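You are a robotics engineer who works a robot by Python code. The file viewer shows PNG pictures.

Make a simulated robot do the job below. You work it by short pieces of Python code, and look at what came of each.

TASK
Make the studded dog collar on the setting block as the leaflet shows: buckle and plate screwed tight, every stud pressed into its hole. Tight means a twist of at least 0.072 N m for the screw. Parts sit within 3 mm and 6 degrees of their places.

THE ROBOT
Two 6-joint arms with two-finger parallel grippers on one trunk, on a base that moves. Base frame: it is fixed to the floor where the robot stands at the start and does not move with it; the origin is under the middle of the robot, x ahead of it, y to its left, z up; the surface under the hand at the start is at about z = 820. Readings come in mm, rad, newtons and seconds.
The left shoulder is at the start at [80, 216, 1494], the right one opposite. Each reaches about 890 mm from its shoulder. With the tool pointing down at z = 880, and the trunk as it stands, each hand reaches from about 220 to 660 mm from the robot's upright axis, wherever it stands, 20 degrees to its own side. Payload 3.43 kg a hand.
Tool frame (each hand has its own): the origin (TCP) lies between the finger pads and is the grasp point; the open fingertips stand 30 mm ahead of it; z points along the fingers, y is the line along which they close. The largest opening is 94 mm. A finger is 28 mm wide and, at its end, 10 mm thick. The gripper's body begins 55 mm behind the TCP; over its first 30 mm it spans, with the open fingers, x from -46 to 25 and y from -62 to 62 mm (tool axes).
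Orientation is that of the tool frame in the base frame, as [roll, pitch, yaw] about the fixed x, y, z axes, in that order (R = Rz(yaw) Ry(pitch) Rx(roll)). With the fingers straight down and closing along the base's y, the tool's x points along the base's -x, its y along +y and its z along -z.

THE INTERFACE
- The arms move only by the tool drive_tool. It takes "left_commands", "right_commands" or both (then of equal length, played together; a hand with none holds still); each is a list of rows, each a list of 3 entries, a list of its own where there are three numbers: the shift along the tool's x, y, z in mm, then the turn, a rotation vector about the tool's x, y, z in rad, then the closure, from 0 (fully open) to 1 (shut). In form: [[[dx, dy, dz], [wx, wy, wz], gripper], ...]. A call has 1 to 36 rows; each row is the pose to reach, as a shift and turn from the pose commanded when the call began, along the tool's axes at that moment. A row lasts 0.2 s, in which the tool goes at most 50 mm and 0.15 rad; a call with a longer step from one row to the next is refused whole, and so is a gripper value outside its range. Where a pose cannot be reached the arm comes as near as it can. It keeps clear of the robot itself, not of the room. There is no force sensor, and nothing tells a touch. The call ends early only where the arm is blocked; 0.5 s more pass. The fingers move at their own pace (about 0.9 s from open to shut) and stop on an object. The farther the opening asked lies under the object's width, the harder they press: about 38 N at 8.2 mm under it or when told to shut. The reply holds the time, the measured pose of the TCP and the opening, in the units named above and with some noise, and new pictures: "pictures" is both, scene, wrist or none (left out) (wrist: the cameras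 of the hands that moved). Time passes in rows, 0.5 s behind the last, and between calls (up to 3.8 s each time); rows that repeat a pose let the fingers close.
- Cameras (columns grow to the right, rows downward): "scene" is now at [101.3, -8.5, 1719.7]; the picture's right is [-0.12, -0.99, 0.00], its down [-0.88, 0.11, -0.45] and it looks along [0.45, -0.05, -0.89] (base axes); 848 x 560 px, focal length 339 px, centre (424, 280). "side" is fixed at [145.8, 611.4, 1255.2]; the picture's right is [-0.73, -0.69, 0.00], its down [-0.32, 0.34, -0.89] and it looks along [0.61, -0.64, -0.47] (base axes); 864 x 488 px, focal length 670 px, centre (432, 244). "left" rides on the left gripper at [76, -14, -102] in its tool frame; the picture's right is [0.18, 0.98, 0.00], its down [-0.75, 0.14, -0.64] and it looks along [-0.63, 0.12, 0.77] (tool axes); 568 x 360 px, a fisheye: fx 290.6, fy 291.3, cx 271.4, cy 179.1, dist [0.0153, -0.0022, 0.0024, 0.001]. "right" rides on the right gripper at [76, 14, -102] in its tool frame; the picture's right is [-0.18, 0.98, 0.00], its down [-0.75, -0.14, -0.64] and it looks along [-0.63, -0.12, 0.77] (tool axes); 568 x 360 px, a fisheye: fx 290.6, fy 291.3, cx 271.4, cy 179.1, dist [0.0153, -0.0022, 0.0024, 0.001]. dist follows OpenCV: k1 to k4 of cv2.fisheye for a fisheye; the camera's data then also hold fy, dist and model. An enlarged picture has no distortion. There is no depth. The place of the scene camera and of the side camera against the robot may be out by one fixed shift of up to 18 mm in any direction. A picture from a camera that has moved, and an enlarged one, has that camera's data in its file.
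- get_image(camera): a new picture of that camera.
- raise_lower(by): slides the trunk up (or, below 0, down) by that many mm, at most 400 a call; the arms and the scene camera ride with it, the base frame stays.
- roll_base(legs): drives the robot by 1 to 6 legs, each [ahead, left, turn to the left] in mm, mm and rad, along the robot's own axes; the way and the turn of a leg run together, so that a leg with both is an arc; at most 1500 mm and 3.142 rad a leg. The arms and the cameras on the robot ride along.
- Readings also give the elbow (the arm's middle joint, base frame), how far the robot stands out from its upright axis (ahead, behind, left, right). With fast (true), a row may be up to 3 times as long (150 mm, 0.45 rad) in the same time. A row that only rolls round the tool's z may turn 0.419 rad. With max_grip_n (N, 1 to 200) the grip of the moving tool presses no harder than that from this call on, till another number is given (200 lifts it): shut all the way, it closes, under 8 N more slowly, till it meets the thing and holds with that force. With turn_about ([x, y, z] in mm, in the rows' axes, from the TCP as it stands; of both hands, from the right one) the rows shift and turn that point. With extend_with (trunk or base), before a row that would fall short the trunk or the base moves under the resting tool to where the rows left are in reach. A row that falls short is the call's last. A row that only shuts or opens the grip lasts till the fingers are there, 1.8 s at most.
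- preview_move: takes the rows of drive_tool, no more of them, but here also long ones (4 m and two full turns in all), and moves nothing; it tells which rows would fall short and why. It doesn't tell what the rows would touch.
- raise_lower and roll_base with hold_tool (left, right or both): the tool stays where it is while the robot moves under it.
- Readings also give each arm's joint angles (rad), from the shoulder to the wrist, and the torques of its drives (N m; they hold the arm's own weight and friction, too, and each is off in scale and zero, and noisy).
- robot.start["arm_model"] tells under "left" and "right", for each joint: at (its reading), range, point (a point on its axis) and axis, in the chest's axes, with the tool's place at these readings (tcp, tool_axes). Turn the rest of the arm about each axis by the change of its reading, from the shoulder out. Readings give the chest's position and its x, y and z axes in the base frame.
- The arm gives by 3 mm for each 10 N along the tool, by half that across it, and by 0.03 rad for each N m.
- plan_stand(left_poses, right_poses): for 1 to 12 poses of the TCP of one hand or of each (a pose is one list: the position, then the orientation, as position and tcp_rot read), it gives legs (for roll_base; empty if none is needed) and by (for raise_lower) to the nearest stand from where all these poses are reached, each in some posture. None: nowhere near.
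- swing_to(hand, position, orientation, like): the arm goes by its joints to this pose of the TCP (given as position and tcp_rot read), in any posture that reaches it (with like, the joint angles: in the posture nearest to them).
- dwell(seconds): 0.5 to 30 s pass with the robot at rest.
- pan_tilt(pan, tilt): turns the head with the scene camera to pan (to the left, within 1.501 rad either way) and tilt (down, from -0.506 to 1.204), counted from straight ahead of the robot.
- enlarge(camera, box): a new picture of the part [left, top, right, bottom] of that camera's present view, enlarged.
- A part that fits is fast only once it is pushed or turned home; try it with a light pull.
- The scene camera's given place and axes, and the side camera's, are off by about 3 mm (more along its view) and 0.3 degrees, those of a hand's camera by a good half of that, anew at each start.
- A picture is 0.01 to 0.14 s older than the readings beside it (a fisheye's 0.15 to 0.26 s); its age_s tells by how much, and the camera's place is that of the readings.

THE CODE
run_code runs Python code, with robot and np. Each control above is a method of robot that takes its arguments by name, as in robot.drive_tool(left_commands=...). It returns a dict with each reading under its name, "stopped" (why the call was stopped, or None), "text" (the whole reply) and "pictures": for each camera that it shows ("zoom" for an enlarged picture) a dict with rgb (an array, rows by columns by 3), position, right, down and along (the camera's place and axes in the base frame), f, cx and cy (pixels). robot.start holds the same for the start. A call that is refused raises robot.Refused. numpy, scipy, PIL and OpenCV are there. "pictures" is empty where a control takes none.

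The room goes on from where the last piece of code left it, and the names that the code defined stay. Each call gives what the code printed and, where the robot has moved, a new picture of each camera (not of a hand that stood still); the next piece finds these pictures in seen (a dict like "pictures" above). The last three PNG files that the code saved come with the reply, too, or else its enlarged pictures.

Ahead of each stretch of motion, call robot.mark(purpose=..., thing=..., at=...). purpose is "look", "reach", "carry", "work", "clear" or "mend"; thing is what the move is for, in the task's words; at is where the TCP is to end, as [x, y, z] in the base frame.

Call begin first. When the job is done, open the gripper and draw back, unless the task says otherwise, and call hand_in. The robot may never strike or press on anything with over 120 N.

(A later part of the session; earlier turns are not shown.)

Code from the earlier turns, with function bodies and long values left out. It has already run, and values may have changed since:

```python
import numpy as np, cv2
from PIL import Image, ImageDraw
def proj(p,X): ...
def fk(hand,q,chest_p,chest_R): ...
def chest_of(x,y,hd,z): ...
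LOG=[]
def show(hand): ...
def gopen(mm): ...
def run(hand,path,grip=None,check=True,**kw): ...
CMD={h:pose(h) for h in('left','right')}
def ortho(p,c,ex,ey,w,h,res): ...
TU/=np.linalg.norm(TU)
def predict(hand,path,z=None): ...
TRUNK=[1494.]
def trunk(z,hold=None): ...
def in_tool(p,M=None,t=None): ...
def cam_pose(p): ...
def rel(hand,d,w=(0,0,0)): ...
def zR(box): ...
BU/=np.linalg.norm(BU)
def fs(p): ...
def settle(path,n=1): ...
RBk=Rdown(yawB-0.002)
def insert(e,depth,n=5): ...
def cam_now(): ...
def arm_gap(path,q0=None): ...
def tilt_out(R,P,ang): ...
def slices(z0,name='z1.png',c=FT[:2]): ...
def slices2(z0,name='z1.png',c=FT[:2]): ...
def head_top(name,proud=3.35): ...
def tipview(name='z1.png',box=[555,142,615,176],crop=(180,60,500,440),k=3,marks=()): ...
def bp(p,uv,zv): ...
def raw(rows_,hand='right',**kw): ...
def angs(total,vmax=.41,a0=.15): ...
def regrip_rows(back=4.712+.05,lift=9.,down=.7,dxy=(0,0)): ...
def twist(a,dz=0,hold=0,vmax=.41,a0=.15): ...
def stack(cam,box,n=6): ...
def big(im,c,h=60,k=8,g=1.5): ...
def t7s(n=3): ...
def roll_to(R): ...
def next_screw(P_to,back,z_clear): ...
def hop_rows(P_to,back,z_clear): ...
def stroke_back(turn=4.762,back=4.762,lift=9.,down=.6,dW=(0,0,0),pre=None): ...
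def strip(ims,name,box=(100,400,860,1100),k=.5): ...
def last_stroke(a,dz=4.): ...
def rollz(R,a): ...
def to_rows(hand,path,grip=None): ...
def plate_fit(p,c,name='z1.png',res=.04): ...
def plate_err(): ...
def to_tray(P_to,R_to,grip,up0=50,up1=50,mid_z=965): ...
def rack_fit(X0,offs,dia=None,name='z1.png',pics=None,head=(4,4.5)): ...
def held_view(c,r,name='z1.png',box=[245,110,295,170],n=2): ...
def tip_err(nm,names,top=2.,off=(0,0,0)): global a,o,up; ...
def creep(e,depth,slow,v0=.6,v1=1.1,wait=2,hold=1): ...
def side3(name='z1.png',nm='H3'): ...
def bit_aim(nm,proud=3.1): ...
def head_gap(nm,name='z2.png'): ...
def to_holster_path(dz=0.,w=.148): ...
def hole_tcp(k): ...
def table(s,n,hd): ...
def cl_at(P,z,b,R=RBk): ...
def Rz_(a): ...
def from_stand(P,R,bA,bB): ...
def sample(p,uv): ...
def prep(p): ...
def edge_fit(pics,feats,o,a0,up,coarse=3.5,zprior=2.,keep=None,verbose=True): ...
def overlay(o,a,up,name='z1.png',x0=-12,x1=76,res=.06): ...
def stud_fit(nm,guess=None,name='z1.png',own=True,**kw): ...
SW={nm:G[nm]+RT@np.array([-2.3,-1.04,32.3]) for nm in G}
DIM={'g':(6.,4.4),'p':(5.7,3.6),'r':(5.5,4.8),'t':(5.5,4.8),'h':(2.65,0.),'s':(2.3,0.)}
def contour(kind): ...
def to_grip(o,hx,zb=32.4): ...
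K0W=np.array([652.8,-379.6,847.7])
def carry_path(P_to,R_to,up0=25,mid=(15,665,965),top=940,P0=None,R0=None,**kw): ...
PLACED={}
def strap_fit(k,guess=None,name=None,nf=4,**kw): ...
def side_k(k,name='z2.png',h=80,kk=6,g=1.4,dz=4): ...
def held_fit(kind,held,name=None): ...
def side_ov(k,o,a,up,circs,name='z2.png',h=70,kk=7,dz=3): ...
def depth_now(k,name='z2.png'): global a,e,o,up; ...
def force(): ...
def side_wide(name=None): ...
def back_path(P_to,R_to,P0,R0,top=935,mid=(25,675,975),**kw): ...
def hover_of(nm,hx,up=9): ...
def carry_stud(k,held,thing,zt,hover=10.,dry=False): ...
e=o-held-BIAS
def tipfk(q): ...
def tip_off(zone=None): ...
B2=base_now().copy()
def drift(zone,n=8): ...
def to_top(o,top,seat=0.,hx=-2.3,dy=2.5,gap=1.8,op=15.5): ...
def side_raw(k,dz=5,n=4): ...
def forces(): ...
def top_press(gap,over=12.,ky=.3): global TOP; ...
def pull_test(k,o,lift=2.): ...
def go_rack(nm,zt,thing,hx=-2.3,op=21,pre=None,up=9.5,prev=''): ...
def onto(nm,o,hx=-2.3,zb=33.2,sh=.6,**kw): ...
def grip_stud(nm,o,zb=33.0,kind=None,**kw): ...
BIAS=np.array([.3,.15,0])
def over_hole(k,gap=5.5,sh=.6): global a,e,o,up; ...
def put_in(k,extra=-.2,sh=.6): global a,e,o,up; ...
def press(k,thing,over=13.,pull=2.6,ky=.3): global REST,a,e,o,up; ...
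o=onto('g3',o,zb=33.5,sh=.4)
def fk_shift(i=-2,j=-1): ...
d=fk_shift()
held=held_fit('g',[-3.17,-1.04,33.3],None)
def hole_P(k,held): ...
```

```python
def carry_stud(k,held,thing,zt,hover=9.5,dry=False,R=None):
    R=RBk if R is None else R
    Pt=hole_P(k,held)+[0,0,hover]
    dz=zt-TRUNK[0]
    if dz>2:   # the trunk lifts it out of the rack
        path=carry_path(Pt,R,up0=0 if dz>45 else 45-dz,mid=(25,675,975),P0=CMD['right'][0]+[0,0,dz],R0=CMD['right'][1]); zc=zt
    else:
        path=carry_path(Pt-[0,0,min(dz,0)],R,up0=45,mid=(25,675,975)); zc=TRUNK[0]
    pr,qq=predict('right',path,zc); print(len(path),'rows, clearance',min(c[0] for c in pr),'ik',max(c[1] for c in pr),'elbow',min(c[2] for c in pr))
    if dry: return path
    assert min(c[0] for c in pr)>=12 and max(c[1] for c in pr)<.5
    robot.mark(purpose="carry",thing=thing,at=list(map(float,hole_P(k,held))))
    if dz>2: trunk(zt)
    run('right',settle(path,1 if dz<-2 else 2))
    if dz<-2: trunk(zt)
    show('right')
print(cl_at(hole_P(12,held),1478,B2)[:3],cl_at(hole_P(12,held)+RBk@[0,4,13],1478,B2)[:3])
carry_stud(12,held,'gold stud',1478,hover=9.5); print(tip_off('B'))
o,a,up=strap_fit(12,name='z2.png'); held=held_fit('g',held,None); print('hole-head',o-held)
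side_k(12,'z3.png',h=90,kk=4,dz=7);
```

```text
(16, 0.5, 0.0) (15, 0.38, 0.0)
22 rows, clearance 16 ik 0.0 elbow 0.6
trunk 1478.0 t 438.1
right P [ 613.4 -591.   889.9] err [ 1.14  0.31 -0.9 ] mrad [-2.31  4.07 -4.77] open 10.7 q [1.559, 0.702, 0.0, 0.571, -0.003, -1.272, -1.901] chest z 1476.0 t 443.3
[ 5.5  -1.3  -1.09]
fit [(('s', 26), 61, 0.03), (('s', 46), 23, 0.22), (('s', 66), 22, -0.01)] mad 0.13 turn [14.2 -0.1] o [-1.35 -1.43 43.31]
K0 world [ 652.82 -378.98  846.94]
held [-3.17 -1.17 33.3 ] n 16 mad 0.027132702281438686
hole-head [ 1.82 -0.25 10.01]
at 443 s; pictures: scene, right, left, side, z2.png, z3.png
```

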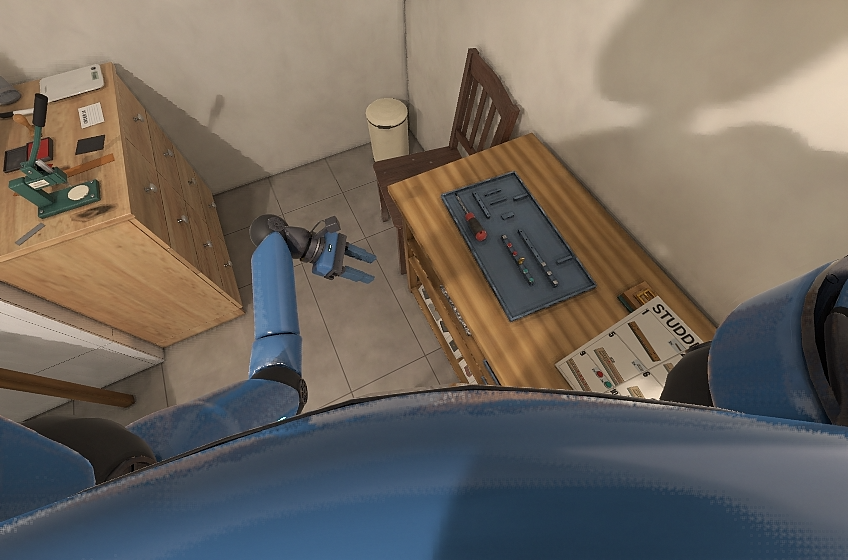

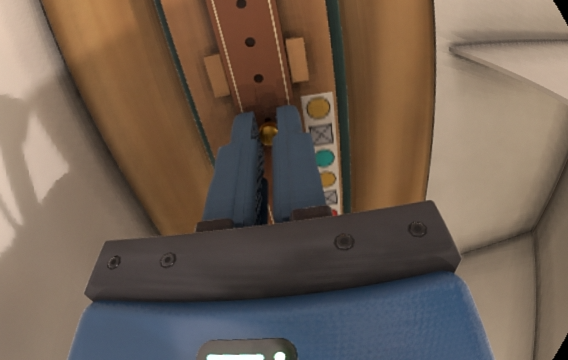

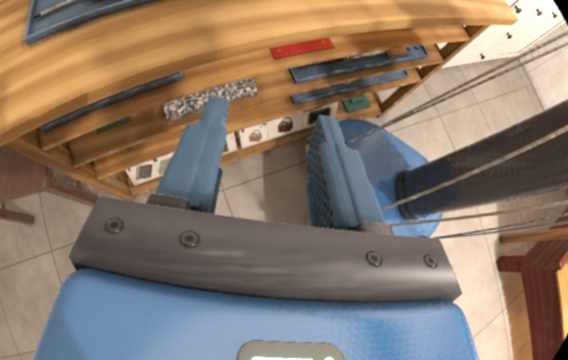

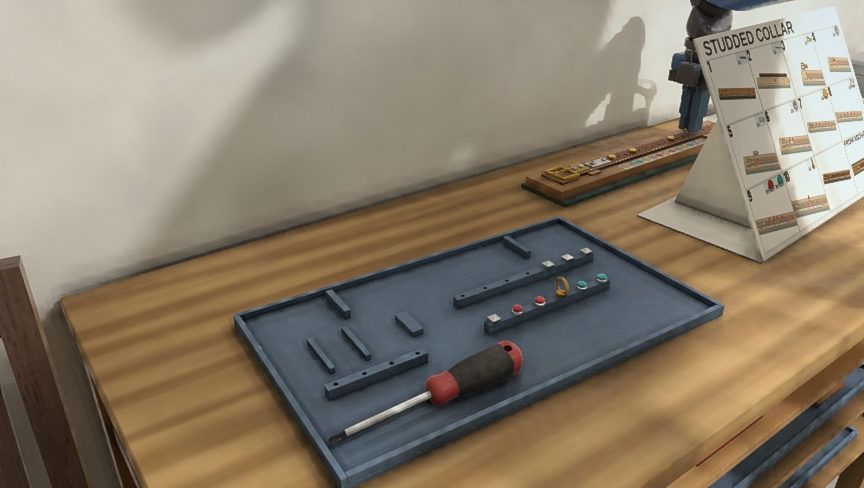

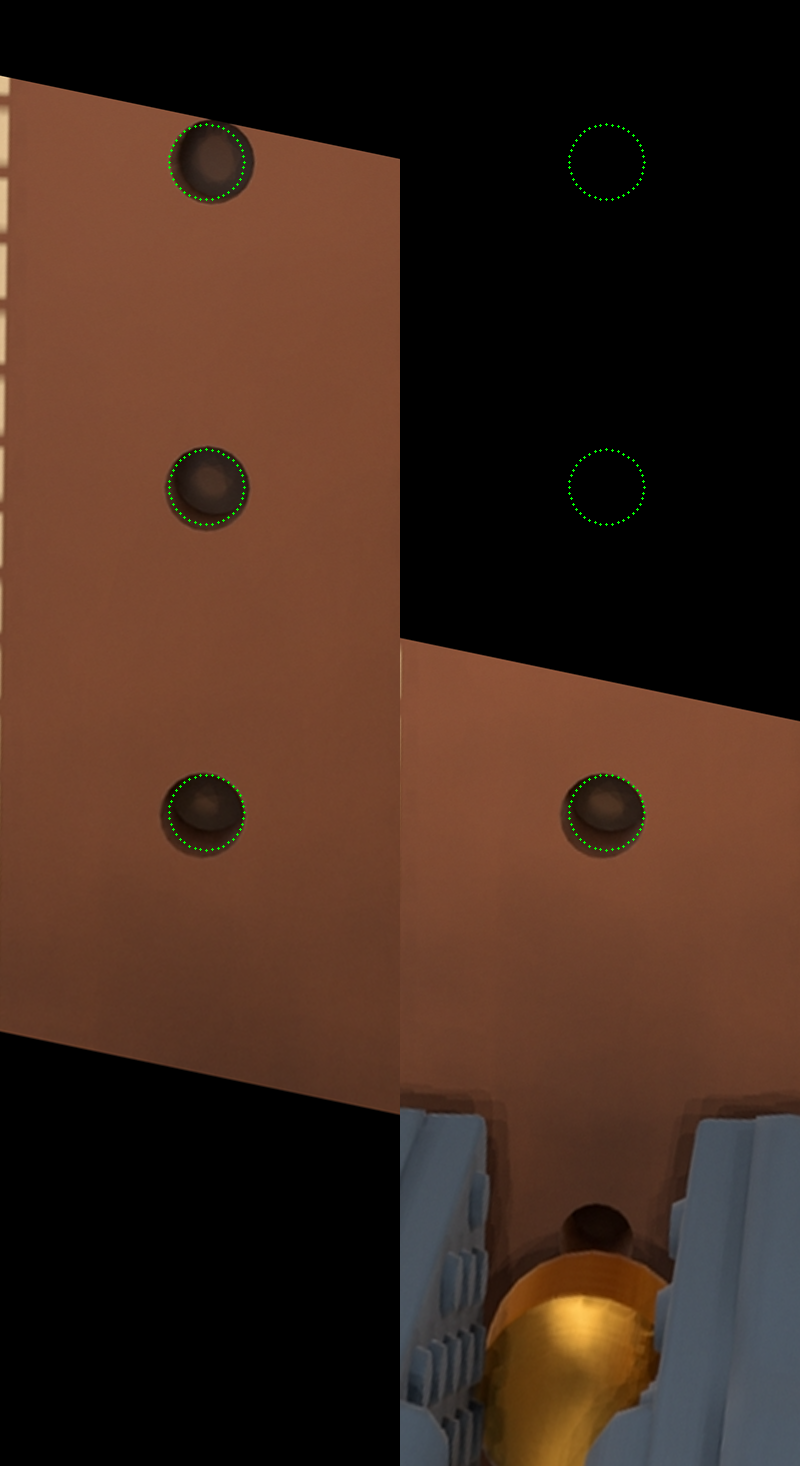

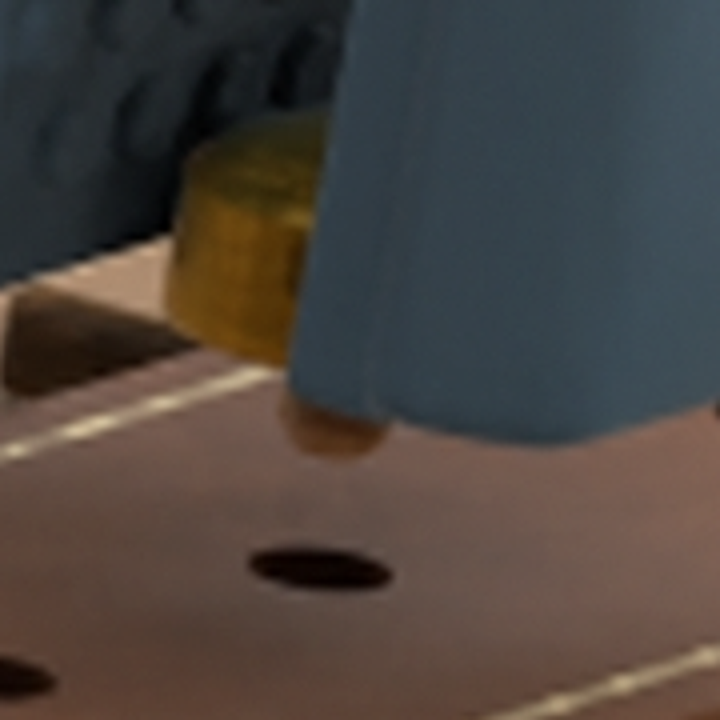

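```python
DIM['a']=(2.58,0.)
for n in('h_d','h_c','h_b','h_a'): PLACED[n]='a'
o,a,up=strap_fit(12,guess=o,name='z2.png',coarse=1.5); print('hole-head',o-held)
qs,X=edge_fit.last; q=qs[1]
im=np.clip(ortho(q,o,np.array([0,1.,0]),np.array([-1.,0,0]),500,500,.025)*1.8,0,255).astype(np.uint8).copy(); cv2.circle(im,(250,250),int(2.3/.025),(0,255,0),1); Image.fromarray(im).save('z1.png')
```

```text
fit [(('a', 26), 80, -0.02), (('a', 46), 40, -0.02), (('a', 66), 28, -0.02)] mad 0.023 turn [-0.6 -0. ] o [-1.28 -1.99 42.56]
K0 world [ 653.36 -379.15  847.7 ]
hole-head [ 1.88 -0.82  9.26]
at 443 s; pictures: z2.png, z1.png
```

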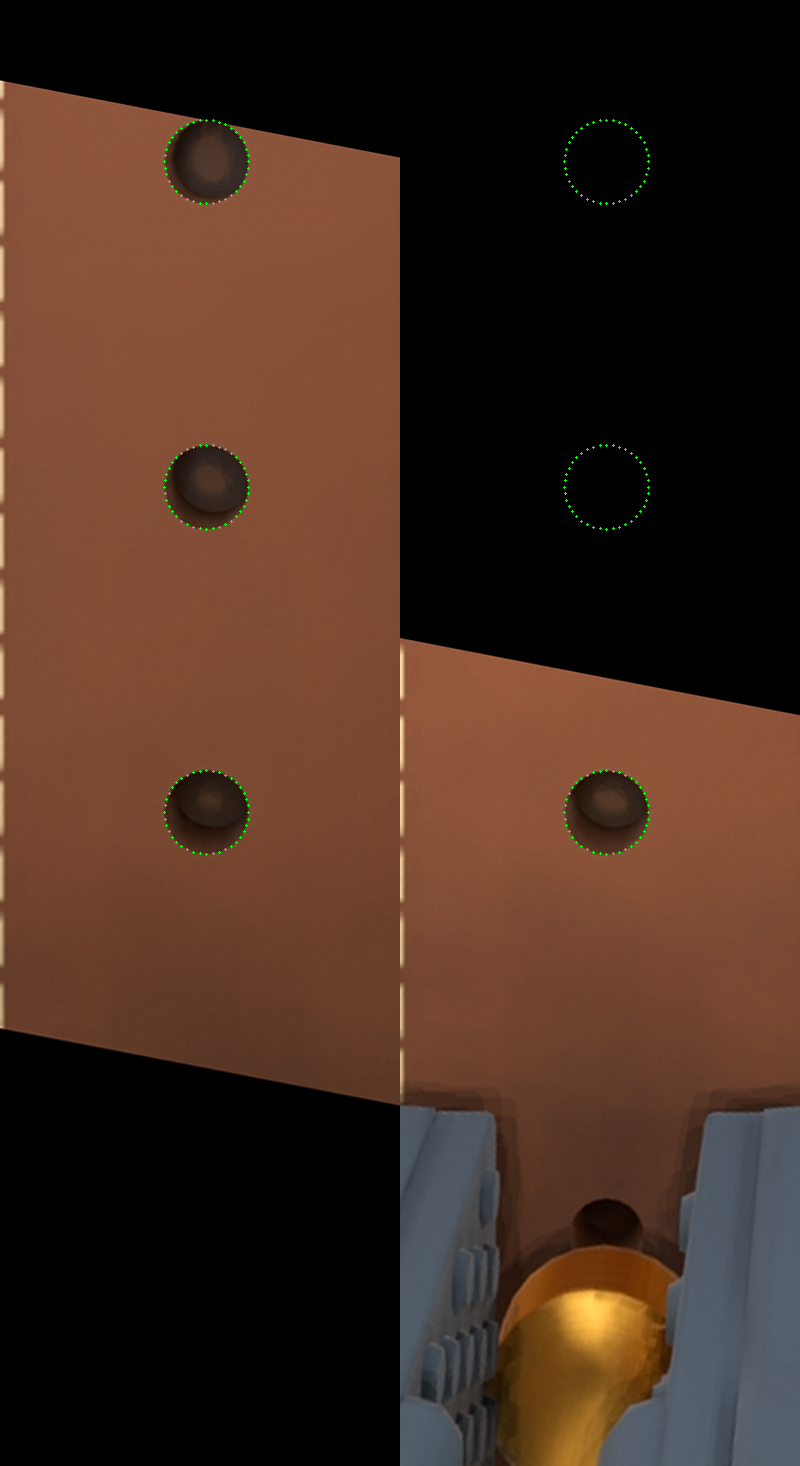

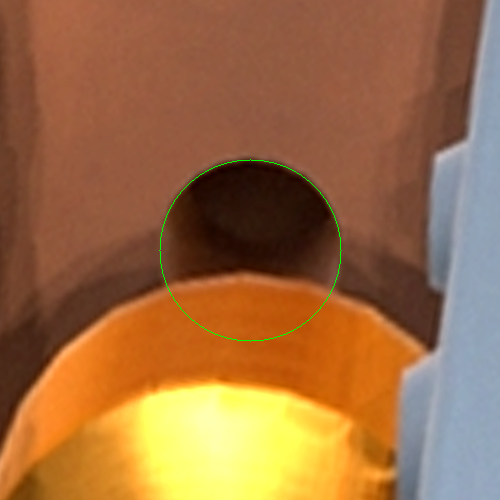

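```python
over_hole(12,sh=.4)
```

```text
expected drift [ 0.75 -0.33  1.63]
right P [ 613.9 -594.5  886.6] err [ 1.05 -1.78 -1.1 ] mrad [-3.65  2.28 -4.77] open 10.7 q [1.56, 0.723, 0.0, 0.52, -0.003, -1.243, -1.902] chest z 1476.0 t 444.2
[0.42, 18.16, 1.63, 7.38, -0.09, -0.19, -0.08]
off [ 5.08 -1.25 -1.03]
K0 world [ 651.69 -378.55  847.7 ]
hole-head [-0.27  1.29  6.82]
at 444 s; pictures: scene, side, z3.png
```

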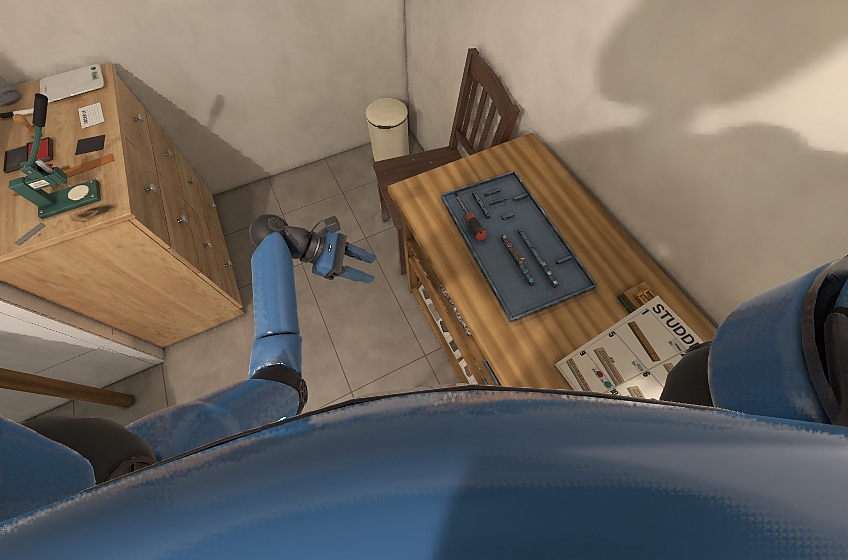

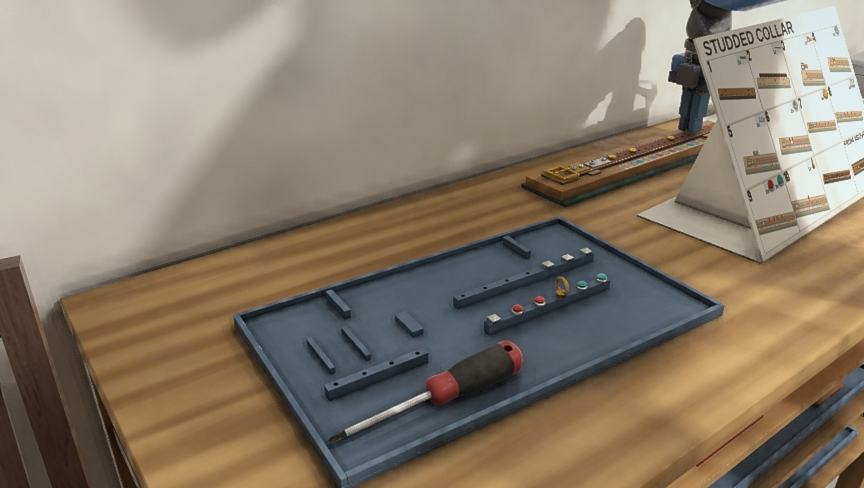

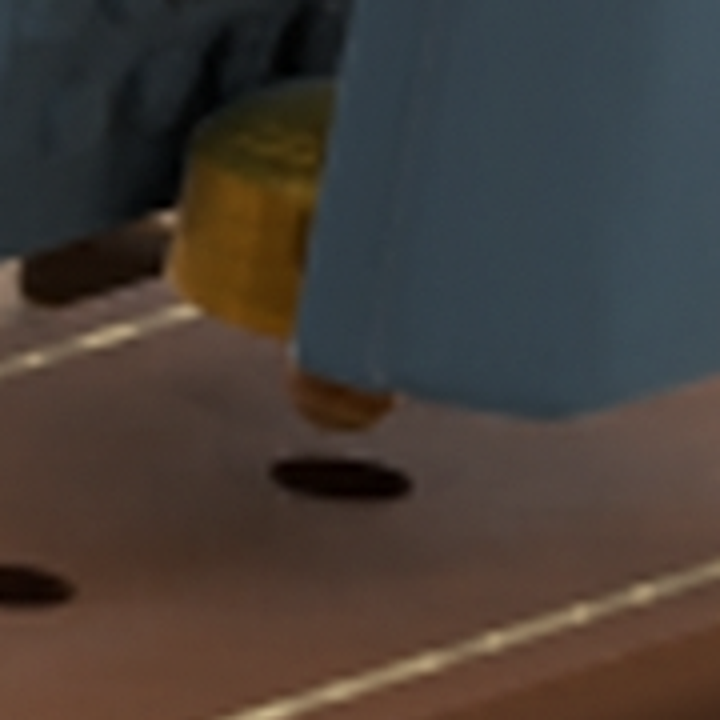

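```python
def put_in(k,d,extra=-.1):
    global o,a,up,e
    d=np.array(d,float); print('aim',d); creep(d,d[2]+extra,slow=d[2]-3,v0=.9,v1=1.5,wait=1 if np.hypot(d[0],d[1])<1.2 else 2,hold=1); print('off',tip_off(),forces())
    o,a,up=strap_fit(k,guess=held+[0,0,1.5],coarse=2,zprior=4,verbose=False); e=o-held-BIAS; print('hole-head',e)
    side_k(k,'z3.png',h=90,kk=4,dz=4)
put_in(12,[0.05,.6,6.4])
```

```text
aim [0.05 0.6  6.4 ]
right P [ 614.3 -593.4  880.1] err [ 2.05 -0.73 -1.3 ] mrad [-3.65  2.28 -4.77] open 10.7 q [1.559, 0.763, 0.0, 0.417, -0.003, -1.18, -1.899] chest z 1475.1 t 446.0
[-0.23, 17.46, 1.62, 6.99, 0.24, -0.1, -0.06] [-96.7, -282.3, 1475.1]
off [ 4.65 -2.47 -0.33] Fz 1 Fy 0 Fx 1
K0 world [ 652.67 -379.46  847.41]
hole-head [0.02 0.44 0.03]
at 446 s; pictures: scene, right, side, z3.png
```

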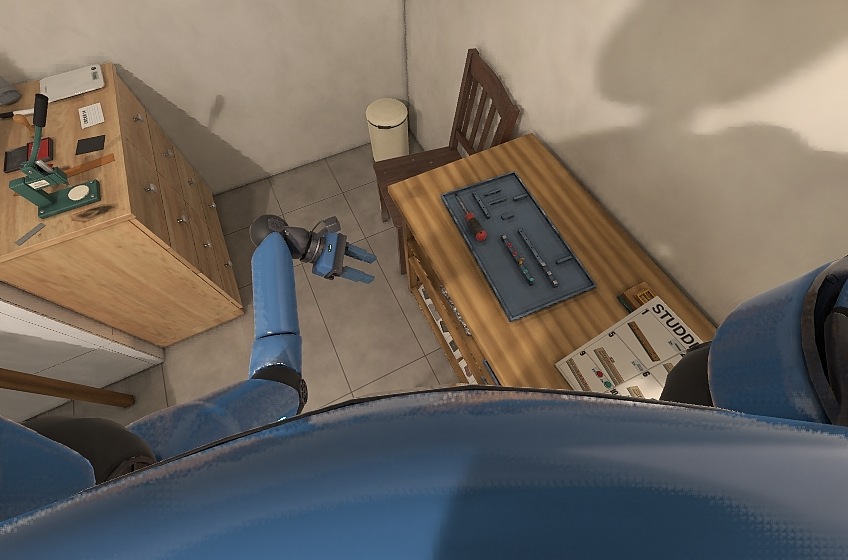

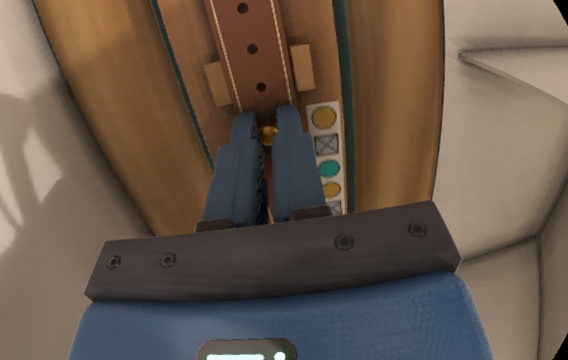

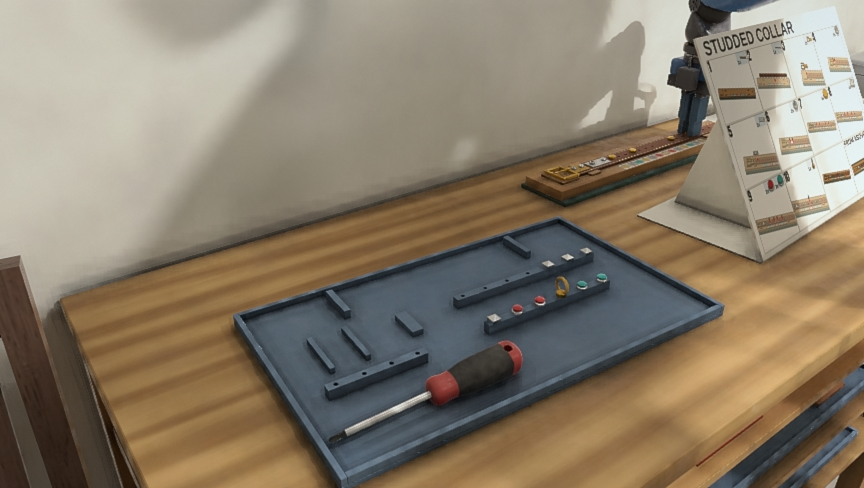

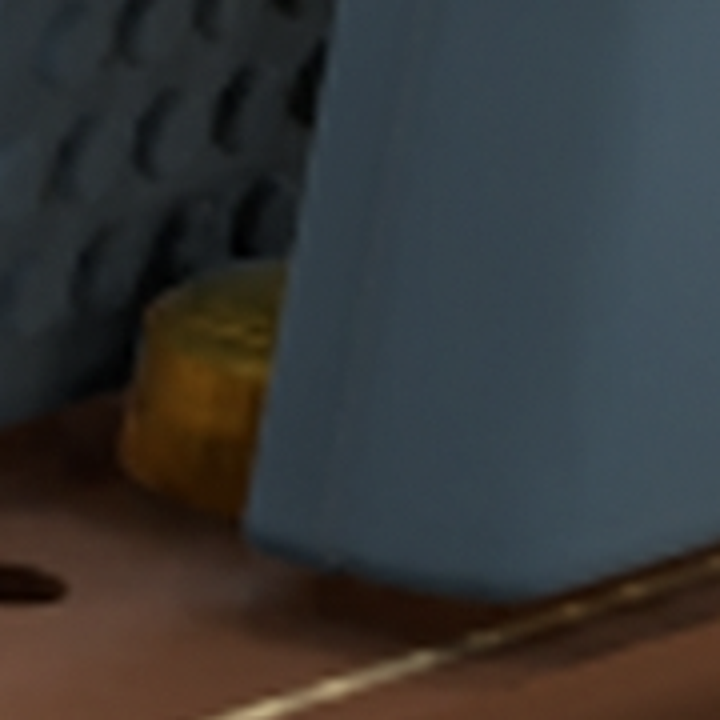

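```python
press(12,'gold stud',over=13,ky=.33)
```

```text
right P [ 613.  -593.7  879.1] err [ 4.97 -1.79 10.73] mrad [-4.12 -5.95 -4.75] open 10.7 q [1.562, 0.819, 0.0, 0.29, 0.0, -1.103, -1.904] chest z 1477.0 t 447.0
press Fz 23 Fy 2 Fx -1
K0 world [ 653.85 -378.91  847.35]
pressed: strap in hand [-2.98 -1.08 32.19]
right P [ 613.2 -594.7  882.1] err [ 0.95 -2.03 -1.87] mrad [-4.81  1.47 -4.77] open 10.7 q [1.56, 0.73, 0.0, 0.49, -0.005, -1.218, -1.901] chest z 1476.0 t 448.3
pull Fz -4 Fy -1 Fx 2 off [ 5.1  -0.73 -0.04]
K0 world [ 652.15 -378.3   851.48]
pulled: strap in hand [-3.05 -1.08 31.93]
at 448 s; pictures: scene, side, z3.png
```

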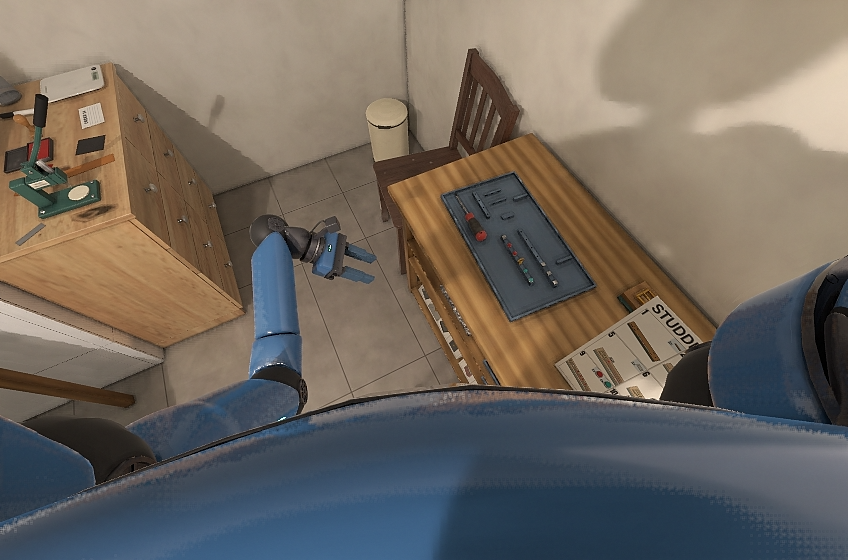

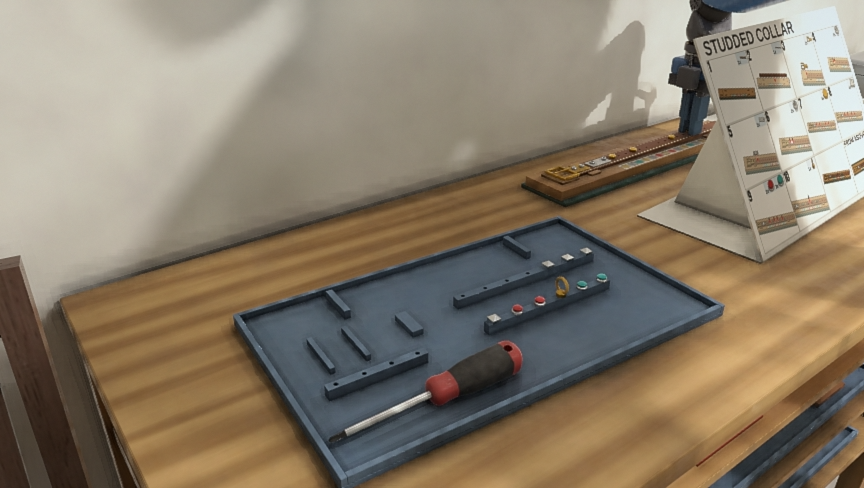

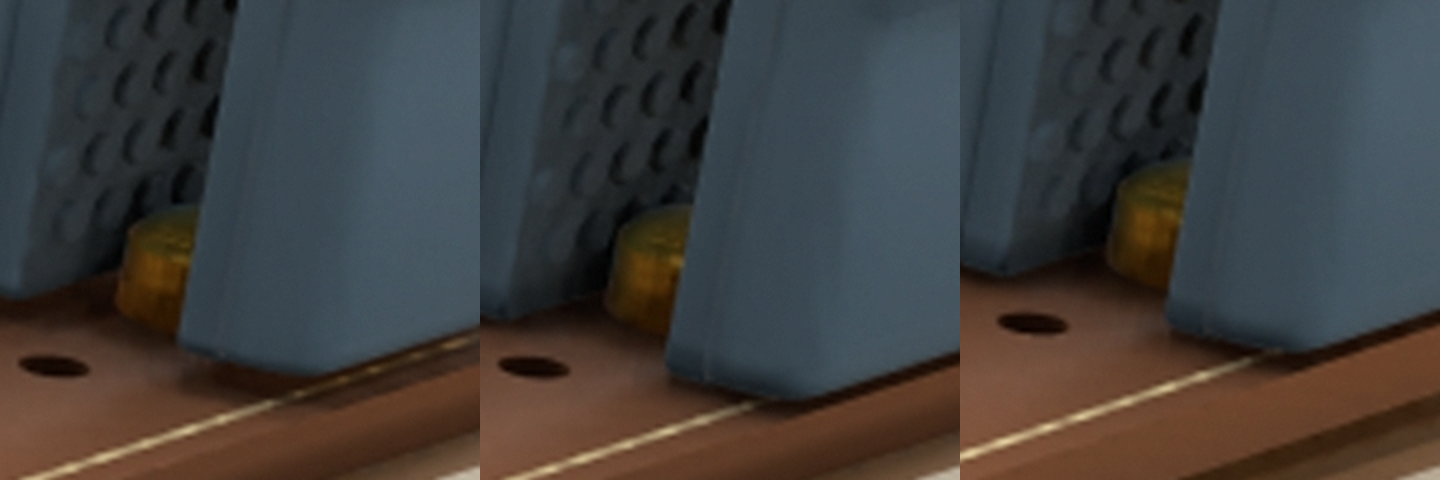

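```python
PLACED['K12']='g'
p=zR([190,0,330,140]); q=in_tool(p)
im=ortho(q,o+[40,0,3],np.array([0,1.,0]),np.array([-1.,0,0]),800,800,.08); Image.fromarray(np.clip(im*1.5,0,255).astype(np.uint8)).save('z1.png')
zs=stack('side',[660,110,730,150],2); Image.fromarray(np.clip(zs['rgb']*1.8,0,255).astype(np.uint8)).save('z2.png')
zs=stack('side',[530,140,640,202],2); Image.fromarray(np.clip(zs['rgb']*1.5,0,255).astype(np.uint8)).save('z3.png')
```

```text
at 448 s; pictures: z1.png, z2.png, z3.png
```

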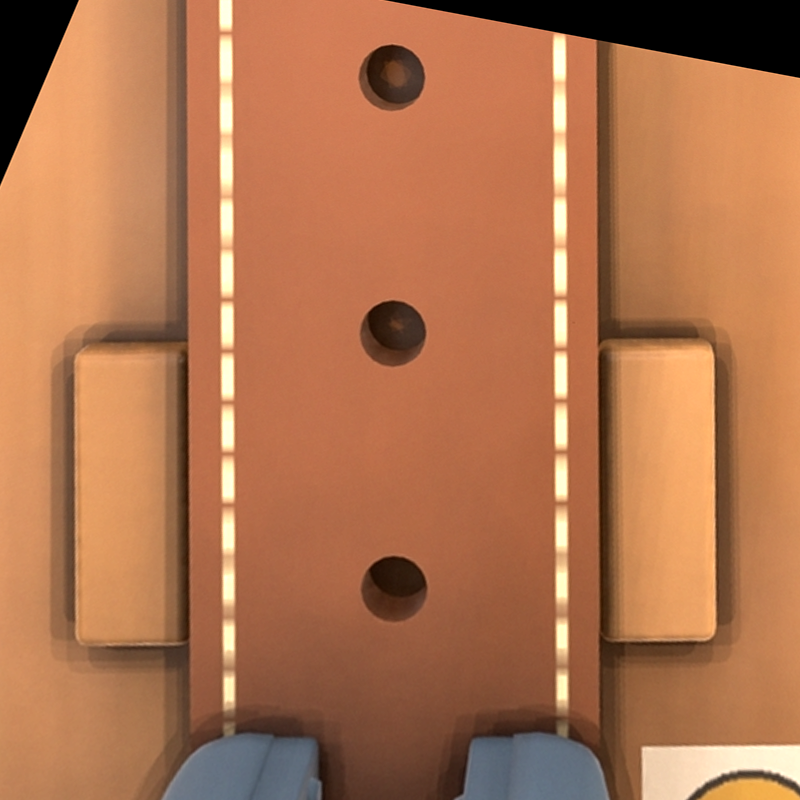

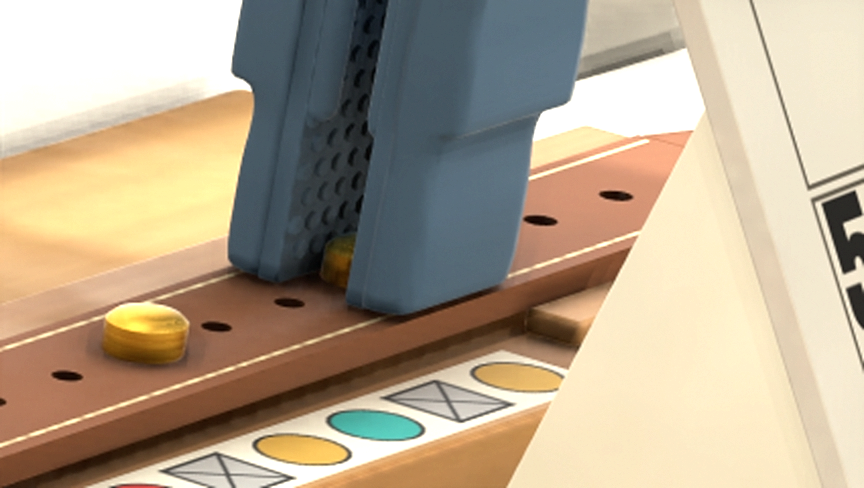

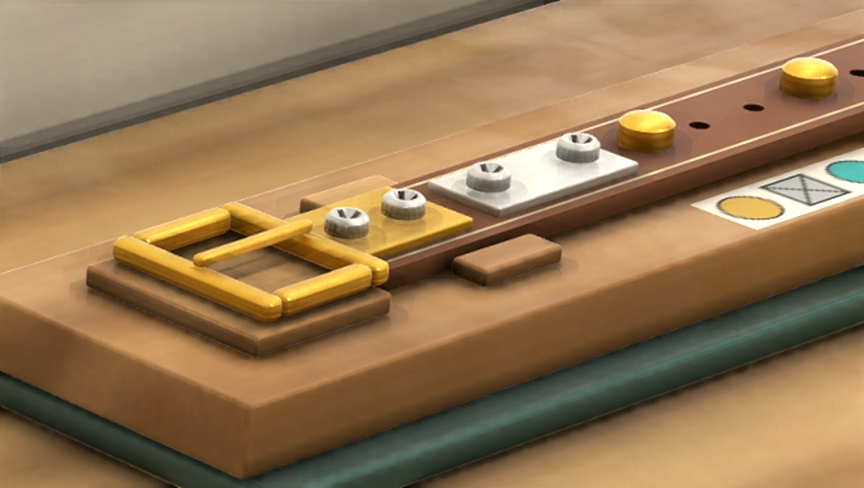

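```python
robot.mark(purpose="clear",thing="gold stud",at=list(map(float,CMD['right'][0]-[0,0,3])))
path=[rel('right',[-.3,-.4,1.2]),rel('right',[-.4,-.5,2.4]),rel('right',[-.4,-.5,3.0]),rel('right',[-.4,-.5,3.0])]
run('right',path,[1,1,1,gopen(19)]); show('right'); print(forces())
o,a,up=strap_fit(12,guess=o,coarse=2,zprior=4)
zs=stack('side',[660,110,730,150],2); Image.fromarray(np.clip(zs['rgb']*1.8,0,255).astype(np.uint8)).save('z2.png')
p=zR([170,0,330,160]); Image.fromarray(p['rgb']).save('z1.png')
```

```text
right P [ 614.  -593.5  879.2] err [ 1.18 -1.14 -1.77] mrad [-4.64  2.46 -4.77] open 19.1 q [1.559, 0.761, 0.0, 0.417, -0.005, -1.178, -1.901] chest z 1476.0 t 449.7
Fz -2 Fy 0 Fx 0
fit [(('a', 26), 80, -0.02), (('a', 46), 40, -0.02), (('a', 66), 40, -0.01)] mad 0.024 turn [-1.3 -0. ] o [-1.98 -0.73 32.46]
K0 world [ 653.12 -378.69  847.61]
at 450 s; pictures: scene, right, side, z2.png, z1.png
```

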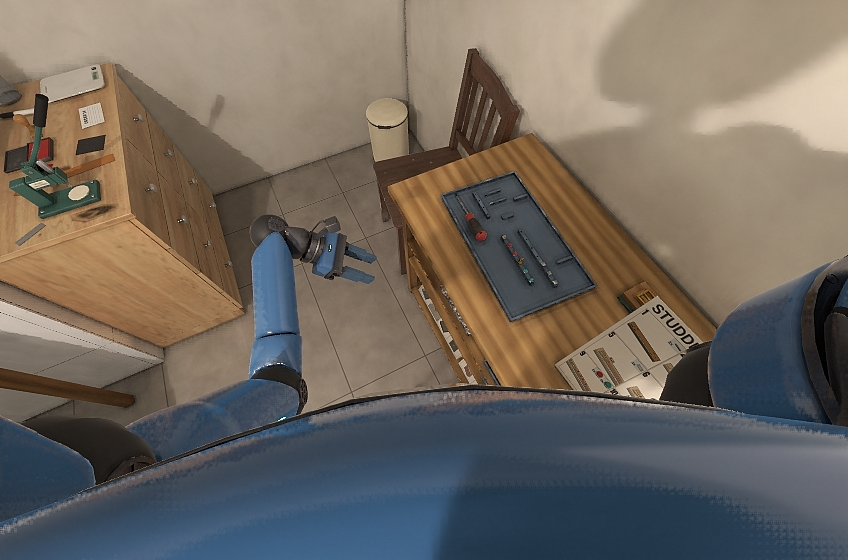

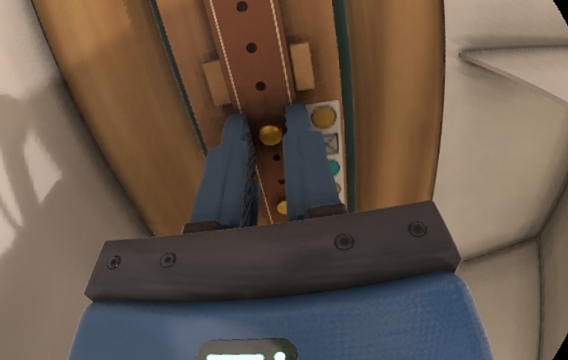

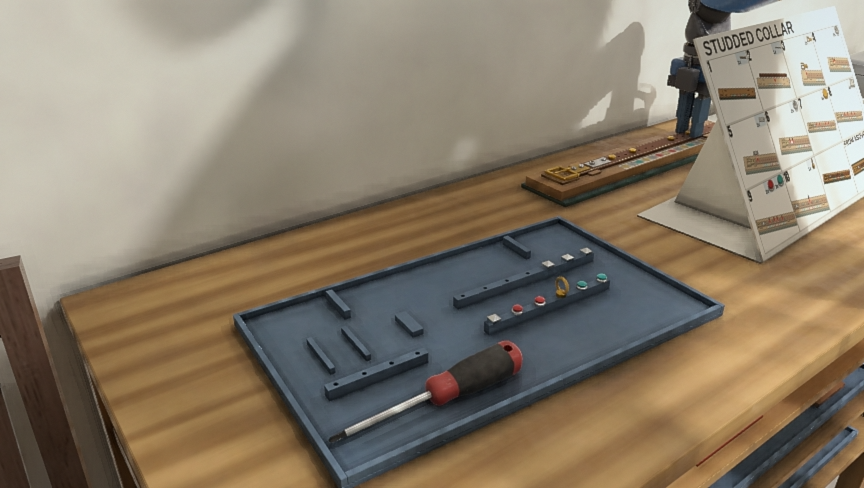

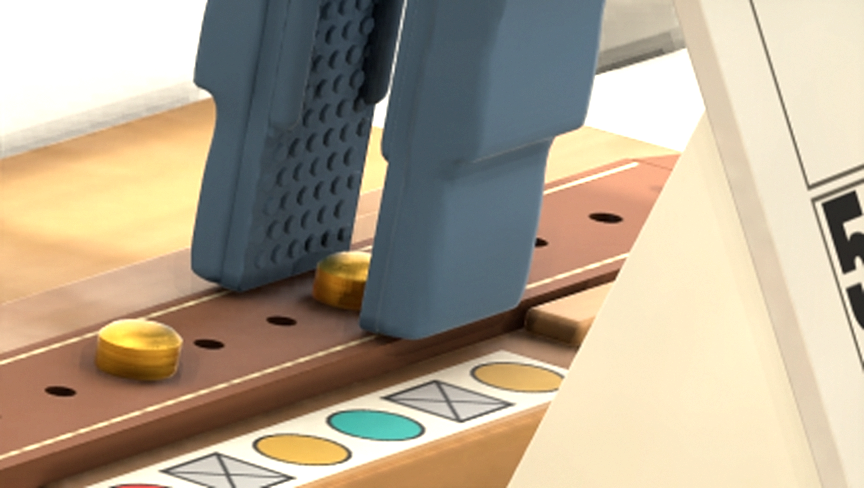

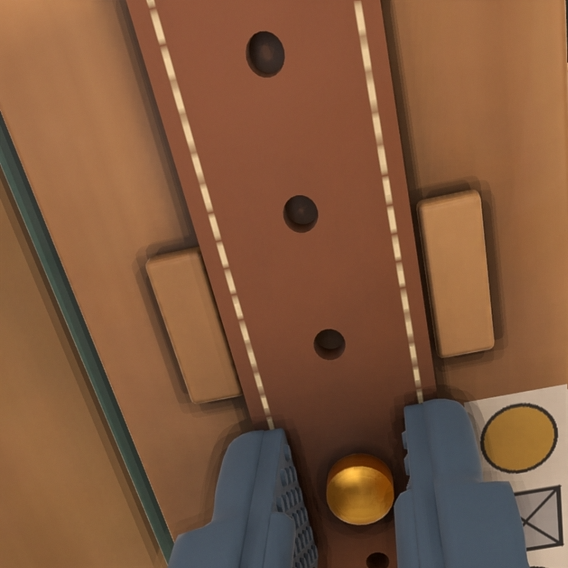

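```python
TOFF=np.array([-2.3,4.4,-1.])
go_rack('p4',1430,'pyramid stud',hx=1.5,up=10.5)
pics=[zR([215,0,320,105]),zR([225,65,325,165])]; P,R=cam_pose(pics[0]); up=R.T@[0,0,1.]
for h in(4.4,4.8,5.2,5.6):
    DIM['r']=DIM['t']=(5.5,h); print(h,end=' '); o,a=edge_fit(pics,[('p',0),('r',32),('r',64)],R.T@(SW['p4']-P),R.T@TU,up,coarse=3.5,zprior=4)
overlay(o,a,up,'z1.png')
```

```text
24 rows, clearance 17 ik 0.0 elbow 0.53
trunk 1430.0 t 456.1
right P [499.5 126.2 879. ] err [ 0.39 -1.97 -2.8 ] mrad [-1.12 -0.32  1.23] open 21.4 q [0.168, 0.785, 0.0, 0.534, 0.0, -1.321, -0.44] chest z 1429.7 t 456.1
off [ 4.07 -4.62  1.53]
4.4 fit [(('p', 0), 40, 0.05), (('r', 32), 49, 0.01), (('r', 64), 25, 0.02)] mad 0.052 turn [6.9 0.3] o [ 0.79 -2.97 41.72]
4.8 fit [(('p', 0), 40, 0.04), (('r', 32), 49, -0.01), (('r', 64), 25, 0.07)] mad 0.047 turn [6. 0.] o [ 1.05 -2.91 41.3 ]
5.2 fit [(('p', 0), 40, 0.02), (('r', 32), 51, -0.04), (('r', 64), 25, 0.08)] mad 0.047 turn [ 4.7 -0.3] o [ 1.25 -2.87 40.96]
5.6 fit [(('p', 0), 40, 0.02), (('r', 32), 50, -0.07), (('r', 64), 25, 0.1)] mad 0.066 turn [ 4.1 -2.5] o [ 1.36 -2.85 40.79]
at 456 s; pictures: scene, right, left, side, z1.png
```

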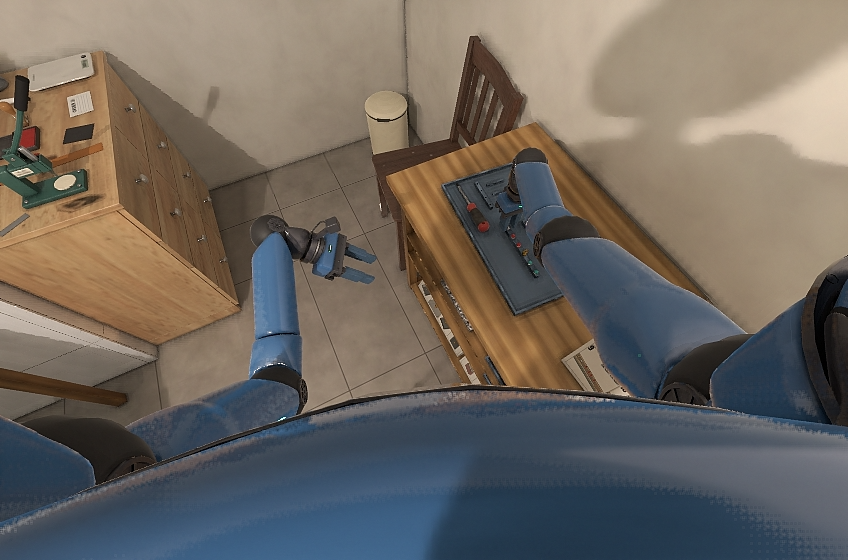

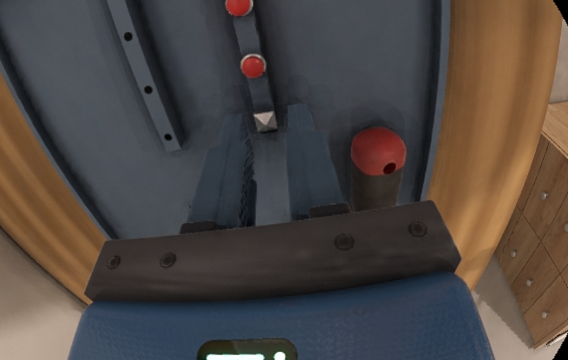

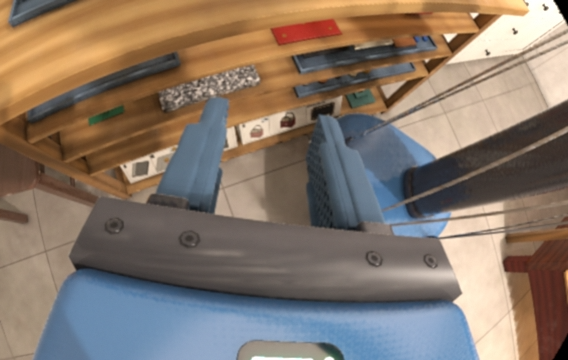

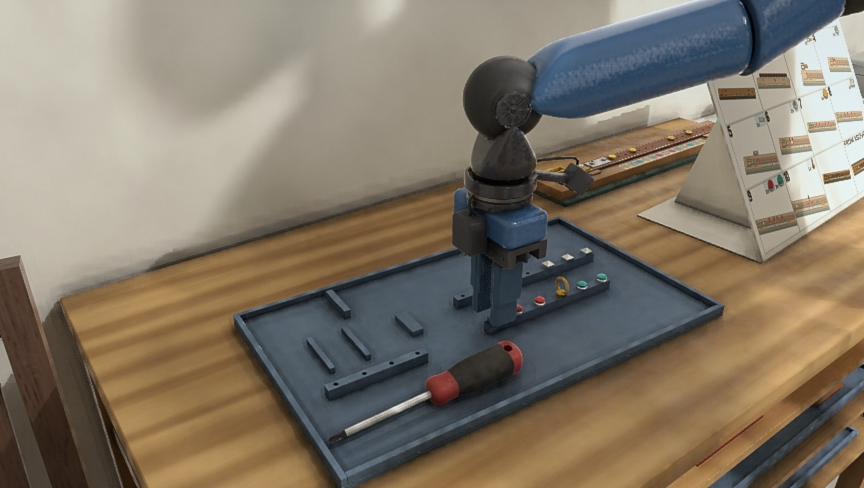

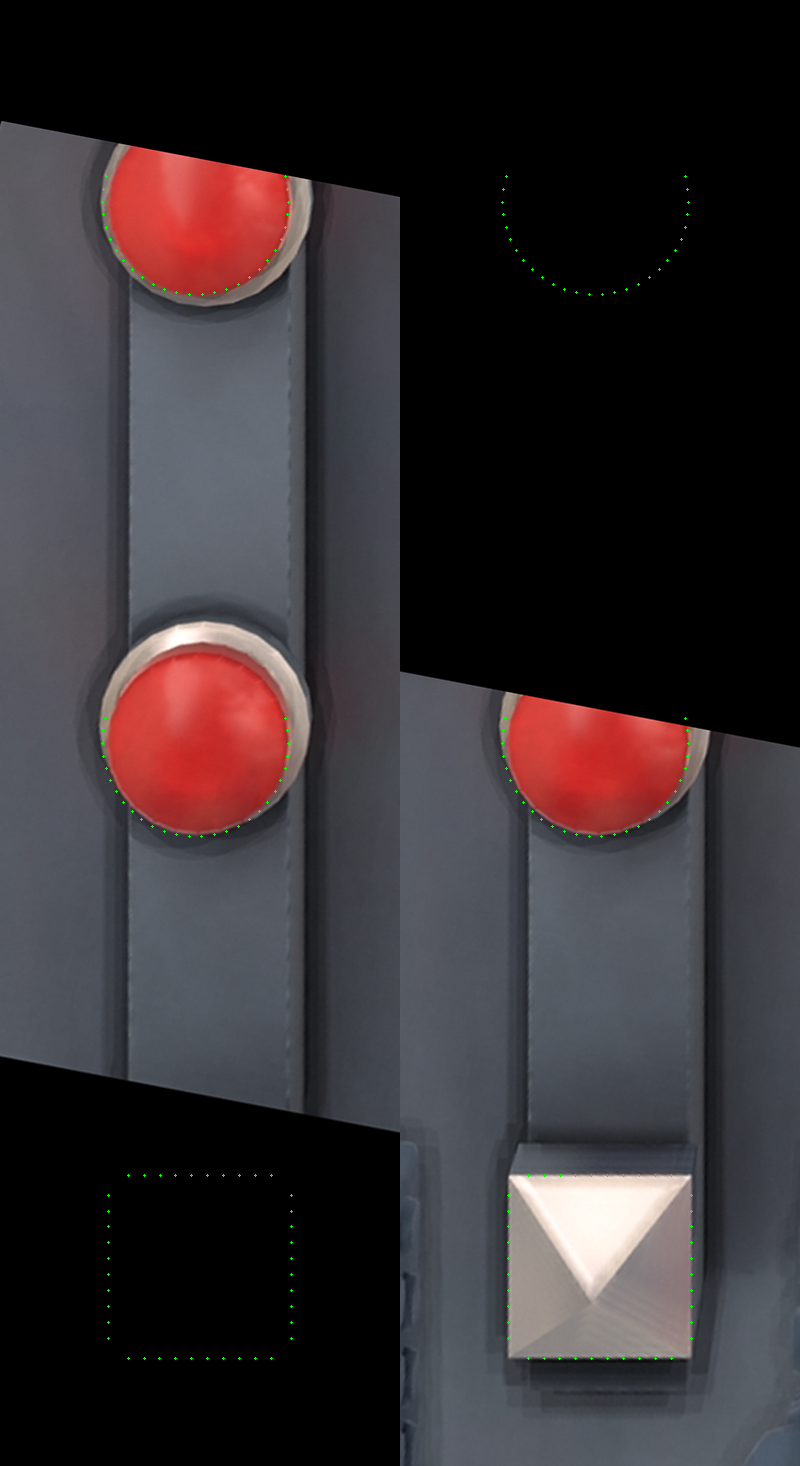

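```python
o0=np.array([1.1,-2.9,41.2])
for r_ in(5.2,5.3,5.4):
  for h in(4.4,4.8,5.2):
    DIM['r']=(r_,h); print(r_,h,end=' '); edge_fit(pics,[('p',0),('r',32),('r',64)],o0,R.T@TU,up,coarse=0,zprior=4)
for r_ in(6.4,6.5):
  for h in(1.5,2.,2.5):
    DIM['b']=(r_,h); print('base',r_,h,end=' '); edge_fit(pics,[('p',0),('b',32),('b',64)],o0,R.T@TU,up,coarse=0,zprior=4)
zs=stack('side',[505,280,565,314],4); Image.fromarray(np.clip(zs['rgb']*1.3,0,255).astype(np.uint8)).save('z2.png'); ZS=zs
print(proj(fs(zs),SW['r2']),proj(fs(zs),SW['r2']+[0,0,1])-proj(fs(zs),SW['r2']),zs['f']/np.dot(SW['r2']-np.array(zs['position']),zs['along']))
```

```text
5.2 4.4 fit [(('p', 0), 39, 0.07), (('r', 32), 48, 0.06), (('r', 64), 22, 0.01)] mad 0.069 turn [ 6.3 10.6] o [ 0.36 -3.06 42.42]
5.2 4.8 fit [(('p', 0), 40, 0.09), (('r', 32), 48, 0.05), (('r', 64), 21, 0.01)] mad 0.071 turn [6.4 0.9] o [ 0.3  -3.07 42.56]
5.2 5.2 fit [(('p', 0), 40, 0.07), (('r', 32), 47, 0.02), (('r', 64), 22, 0.06)] mad 0.068 turn [5.6 0.1] o [ 0.46 -3.03 42.34]
5.3 4.4 fit [(('p', 0), 40, 0.08), (('r', 32), 52, 0.06), (('r', 64), 21, 0.02)] mad 0.072 turn [5.4 3. ] o [ 0.33 -3.07 42.48]
5.3 4.8 fit [(('p', 0), 40, 0.07), (('r', 32), 51, 0.02), (('r', 64), 23, 0.05)] mad 0.056 turn [5.2 0.3] o [ 0.44 -3.03 42.34]
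5.3 5.2 fit [(('p', 0), 40, 0.05), (('r', 32), 51, 0.02), (('r', 64), 23, 0.09)] mad 0.048 turn [2.8 0.4] o [ 0.86 -2.95 41.6 ]
5.4 4.4 fit [(('p', 0), 40, 0.08), (('r', 32), 51, 0.03), (('r', 64), 24, 0.0)] mad 0.049 turn [5.8 0.5] o [ 0.47 -3.03 42.26]
5.4 4.8 fit [(('p', 0), 40, 0.06), (('r', 32), 52, 0.0), (('r', 64), 23, 0.07)] mad 0.047 turn [5.5 0.1] o [ 0.72 -2.96 41.87]
5.4 5.2 fit [(('p', 0), 40, 0.03), (('r', 32), 51, -0.0), (('r', 64), 25, 0.08)] mad 0.033 turn [3.4 0.1] o [ 1.1  -2.9  41.19]
base 6.4 1.5 fit [(('p', 0), 40, 0.03), (('b', 32), 54, 0.01), (('b', 64), 23, -0.02)] mad 0.024 turn [1.7 0.3] o [ 1.06 -2.93 41.21]
base 6.4 2.0 fit [(('p', 0), 40, 0.02), (('b', 32), 59, -0.0), (('b', 64), 23, 0.0)] mad 0.028 turn [ 0.7 -0.2] o [ 1.19 -2.89 41.03]
base 6.4 2.5 fit [(('p', 0), 40, 0.02), (('b', 32), 59, -0.02), (('b', 64), 23, 0.02)] mad 0.048 turn [-0.2 -1. ] o [ 1.31 -2.86 40.85]
base 6.5 1.5 fit [(('p', 0), 40, 0.02), (('b', 32), 58, -0.08), (('b', 64), 23, -0.1)] mad 0.078 turn [ 1.5 -0.1] o [ 1.11 -2.92 41.16]
base 6.5 2.0 fit [(('p', 0), 40, 0.02), (('b', 32), 58, -0.11), (('b', 64), 23, -0.06)] mad 0.066 turn [ 0.3 -0.3] o [ 1.25 -2.88 40.93]
base 6.5 2.5 fit [(('p', 0), 40, 0.02), (('b', 32), 58, -0.11), (('b', 64), 23, -0.03)] mad 0.053 turn [-0.8 -1. ] o [ 1.37 -2.84 40.75]
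[481.21 353.61] [  0.96 -10.7 ] 12.727060122793084
at 456 s; pictures: z2.png
```

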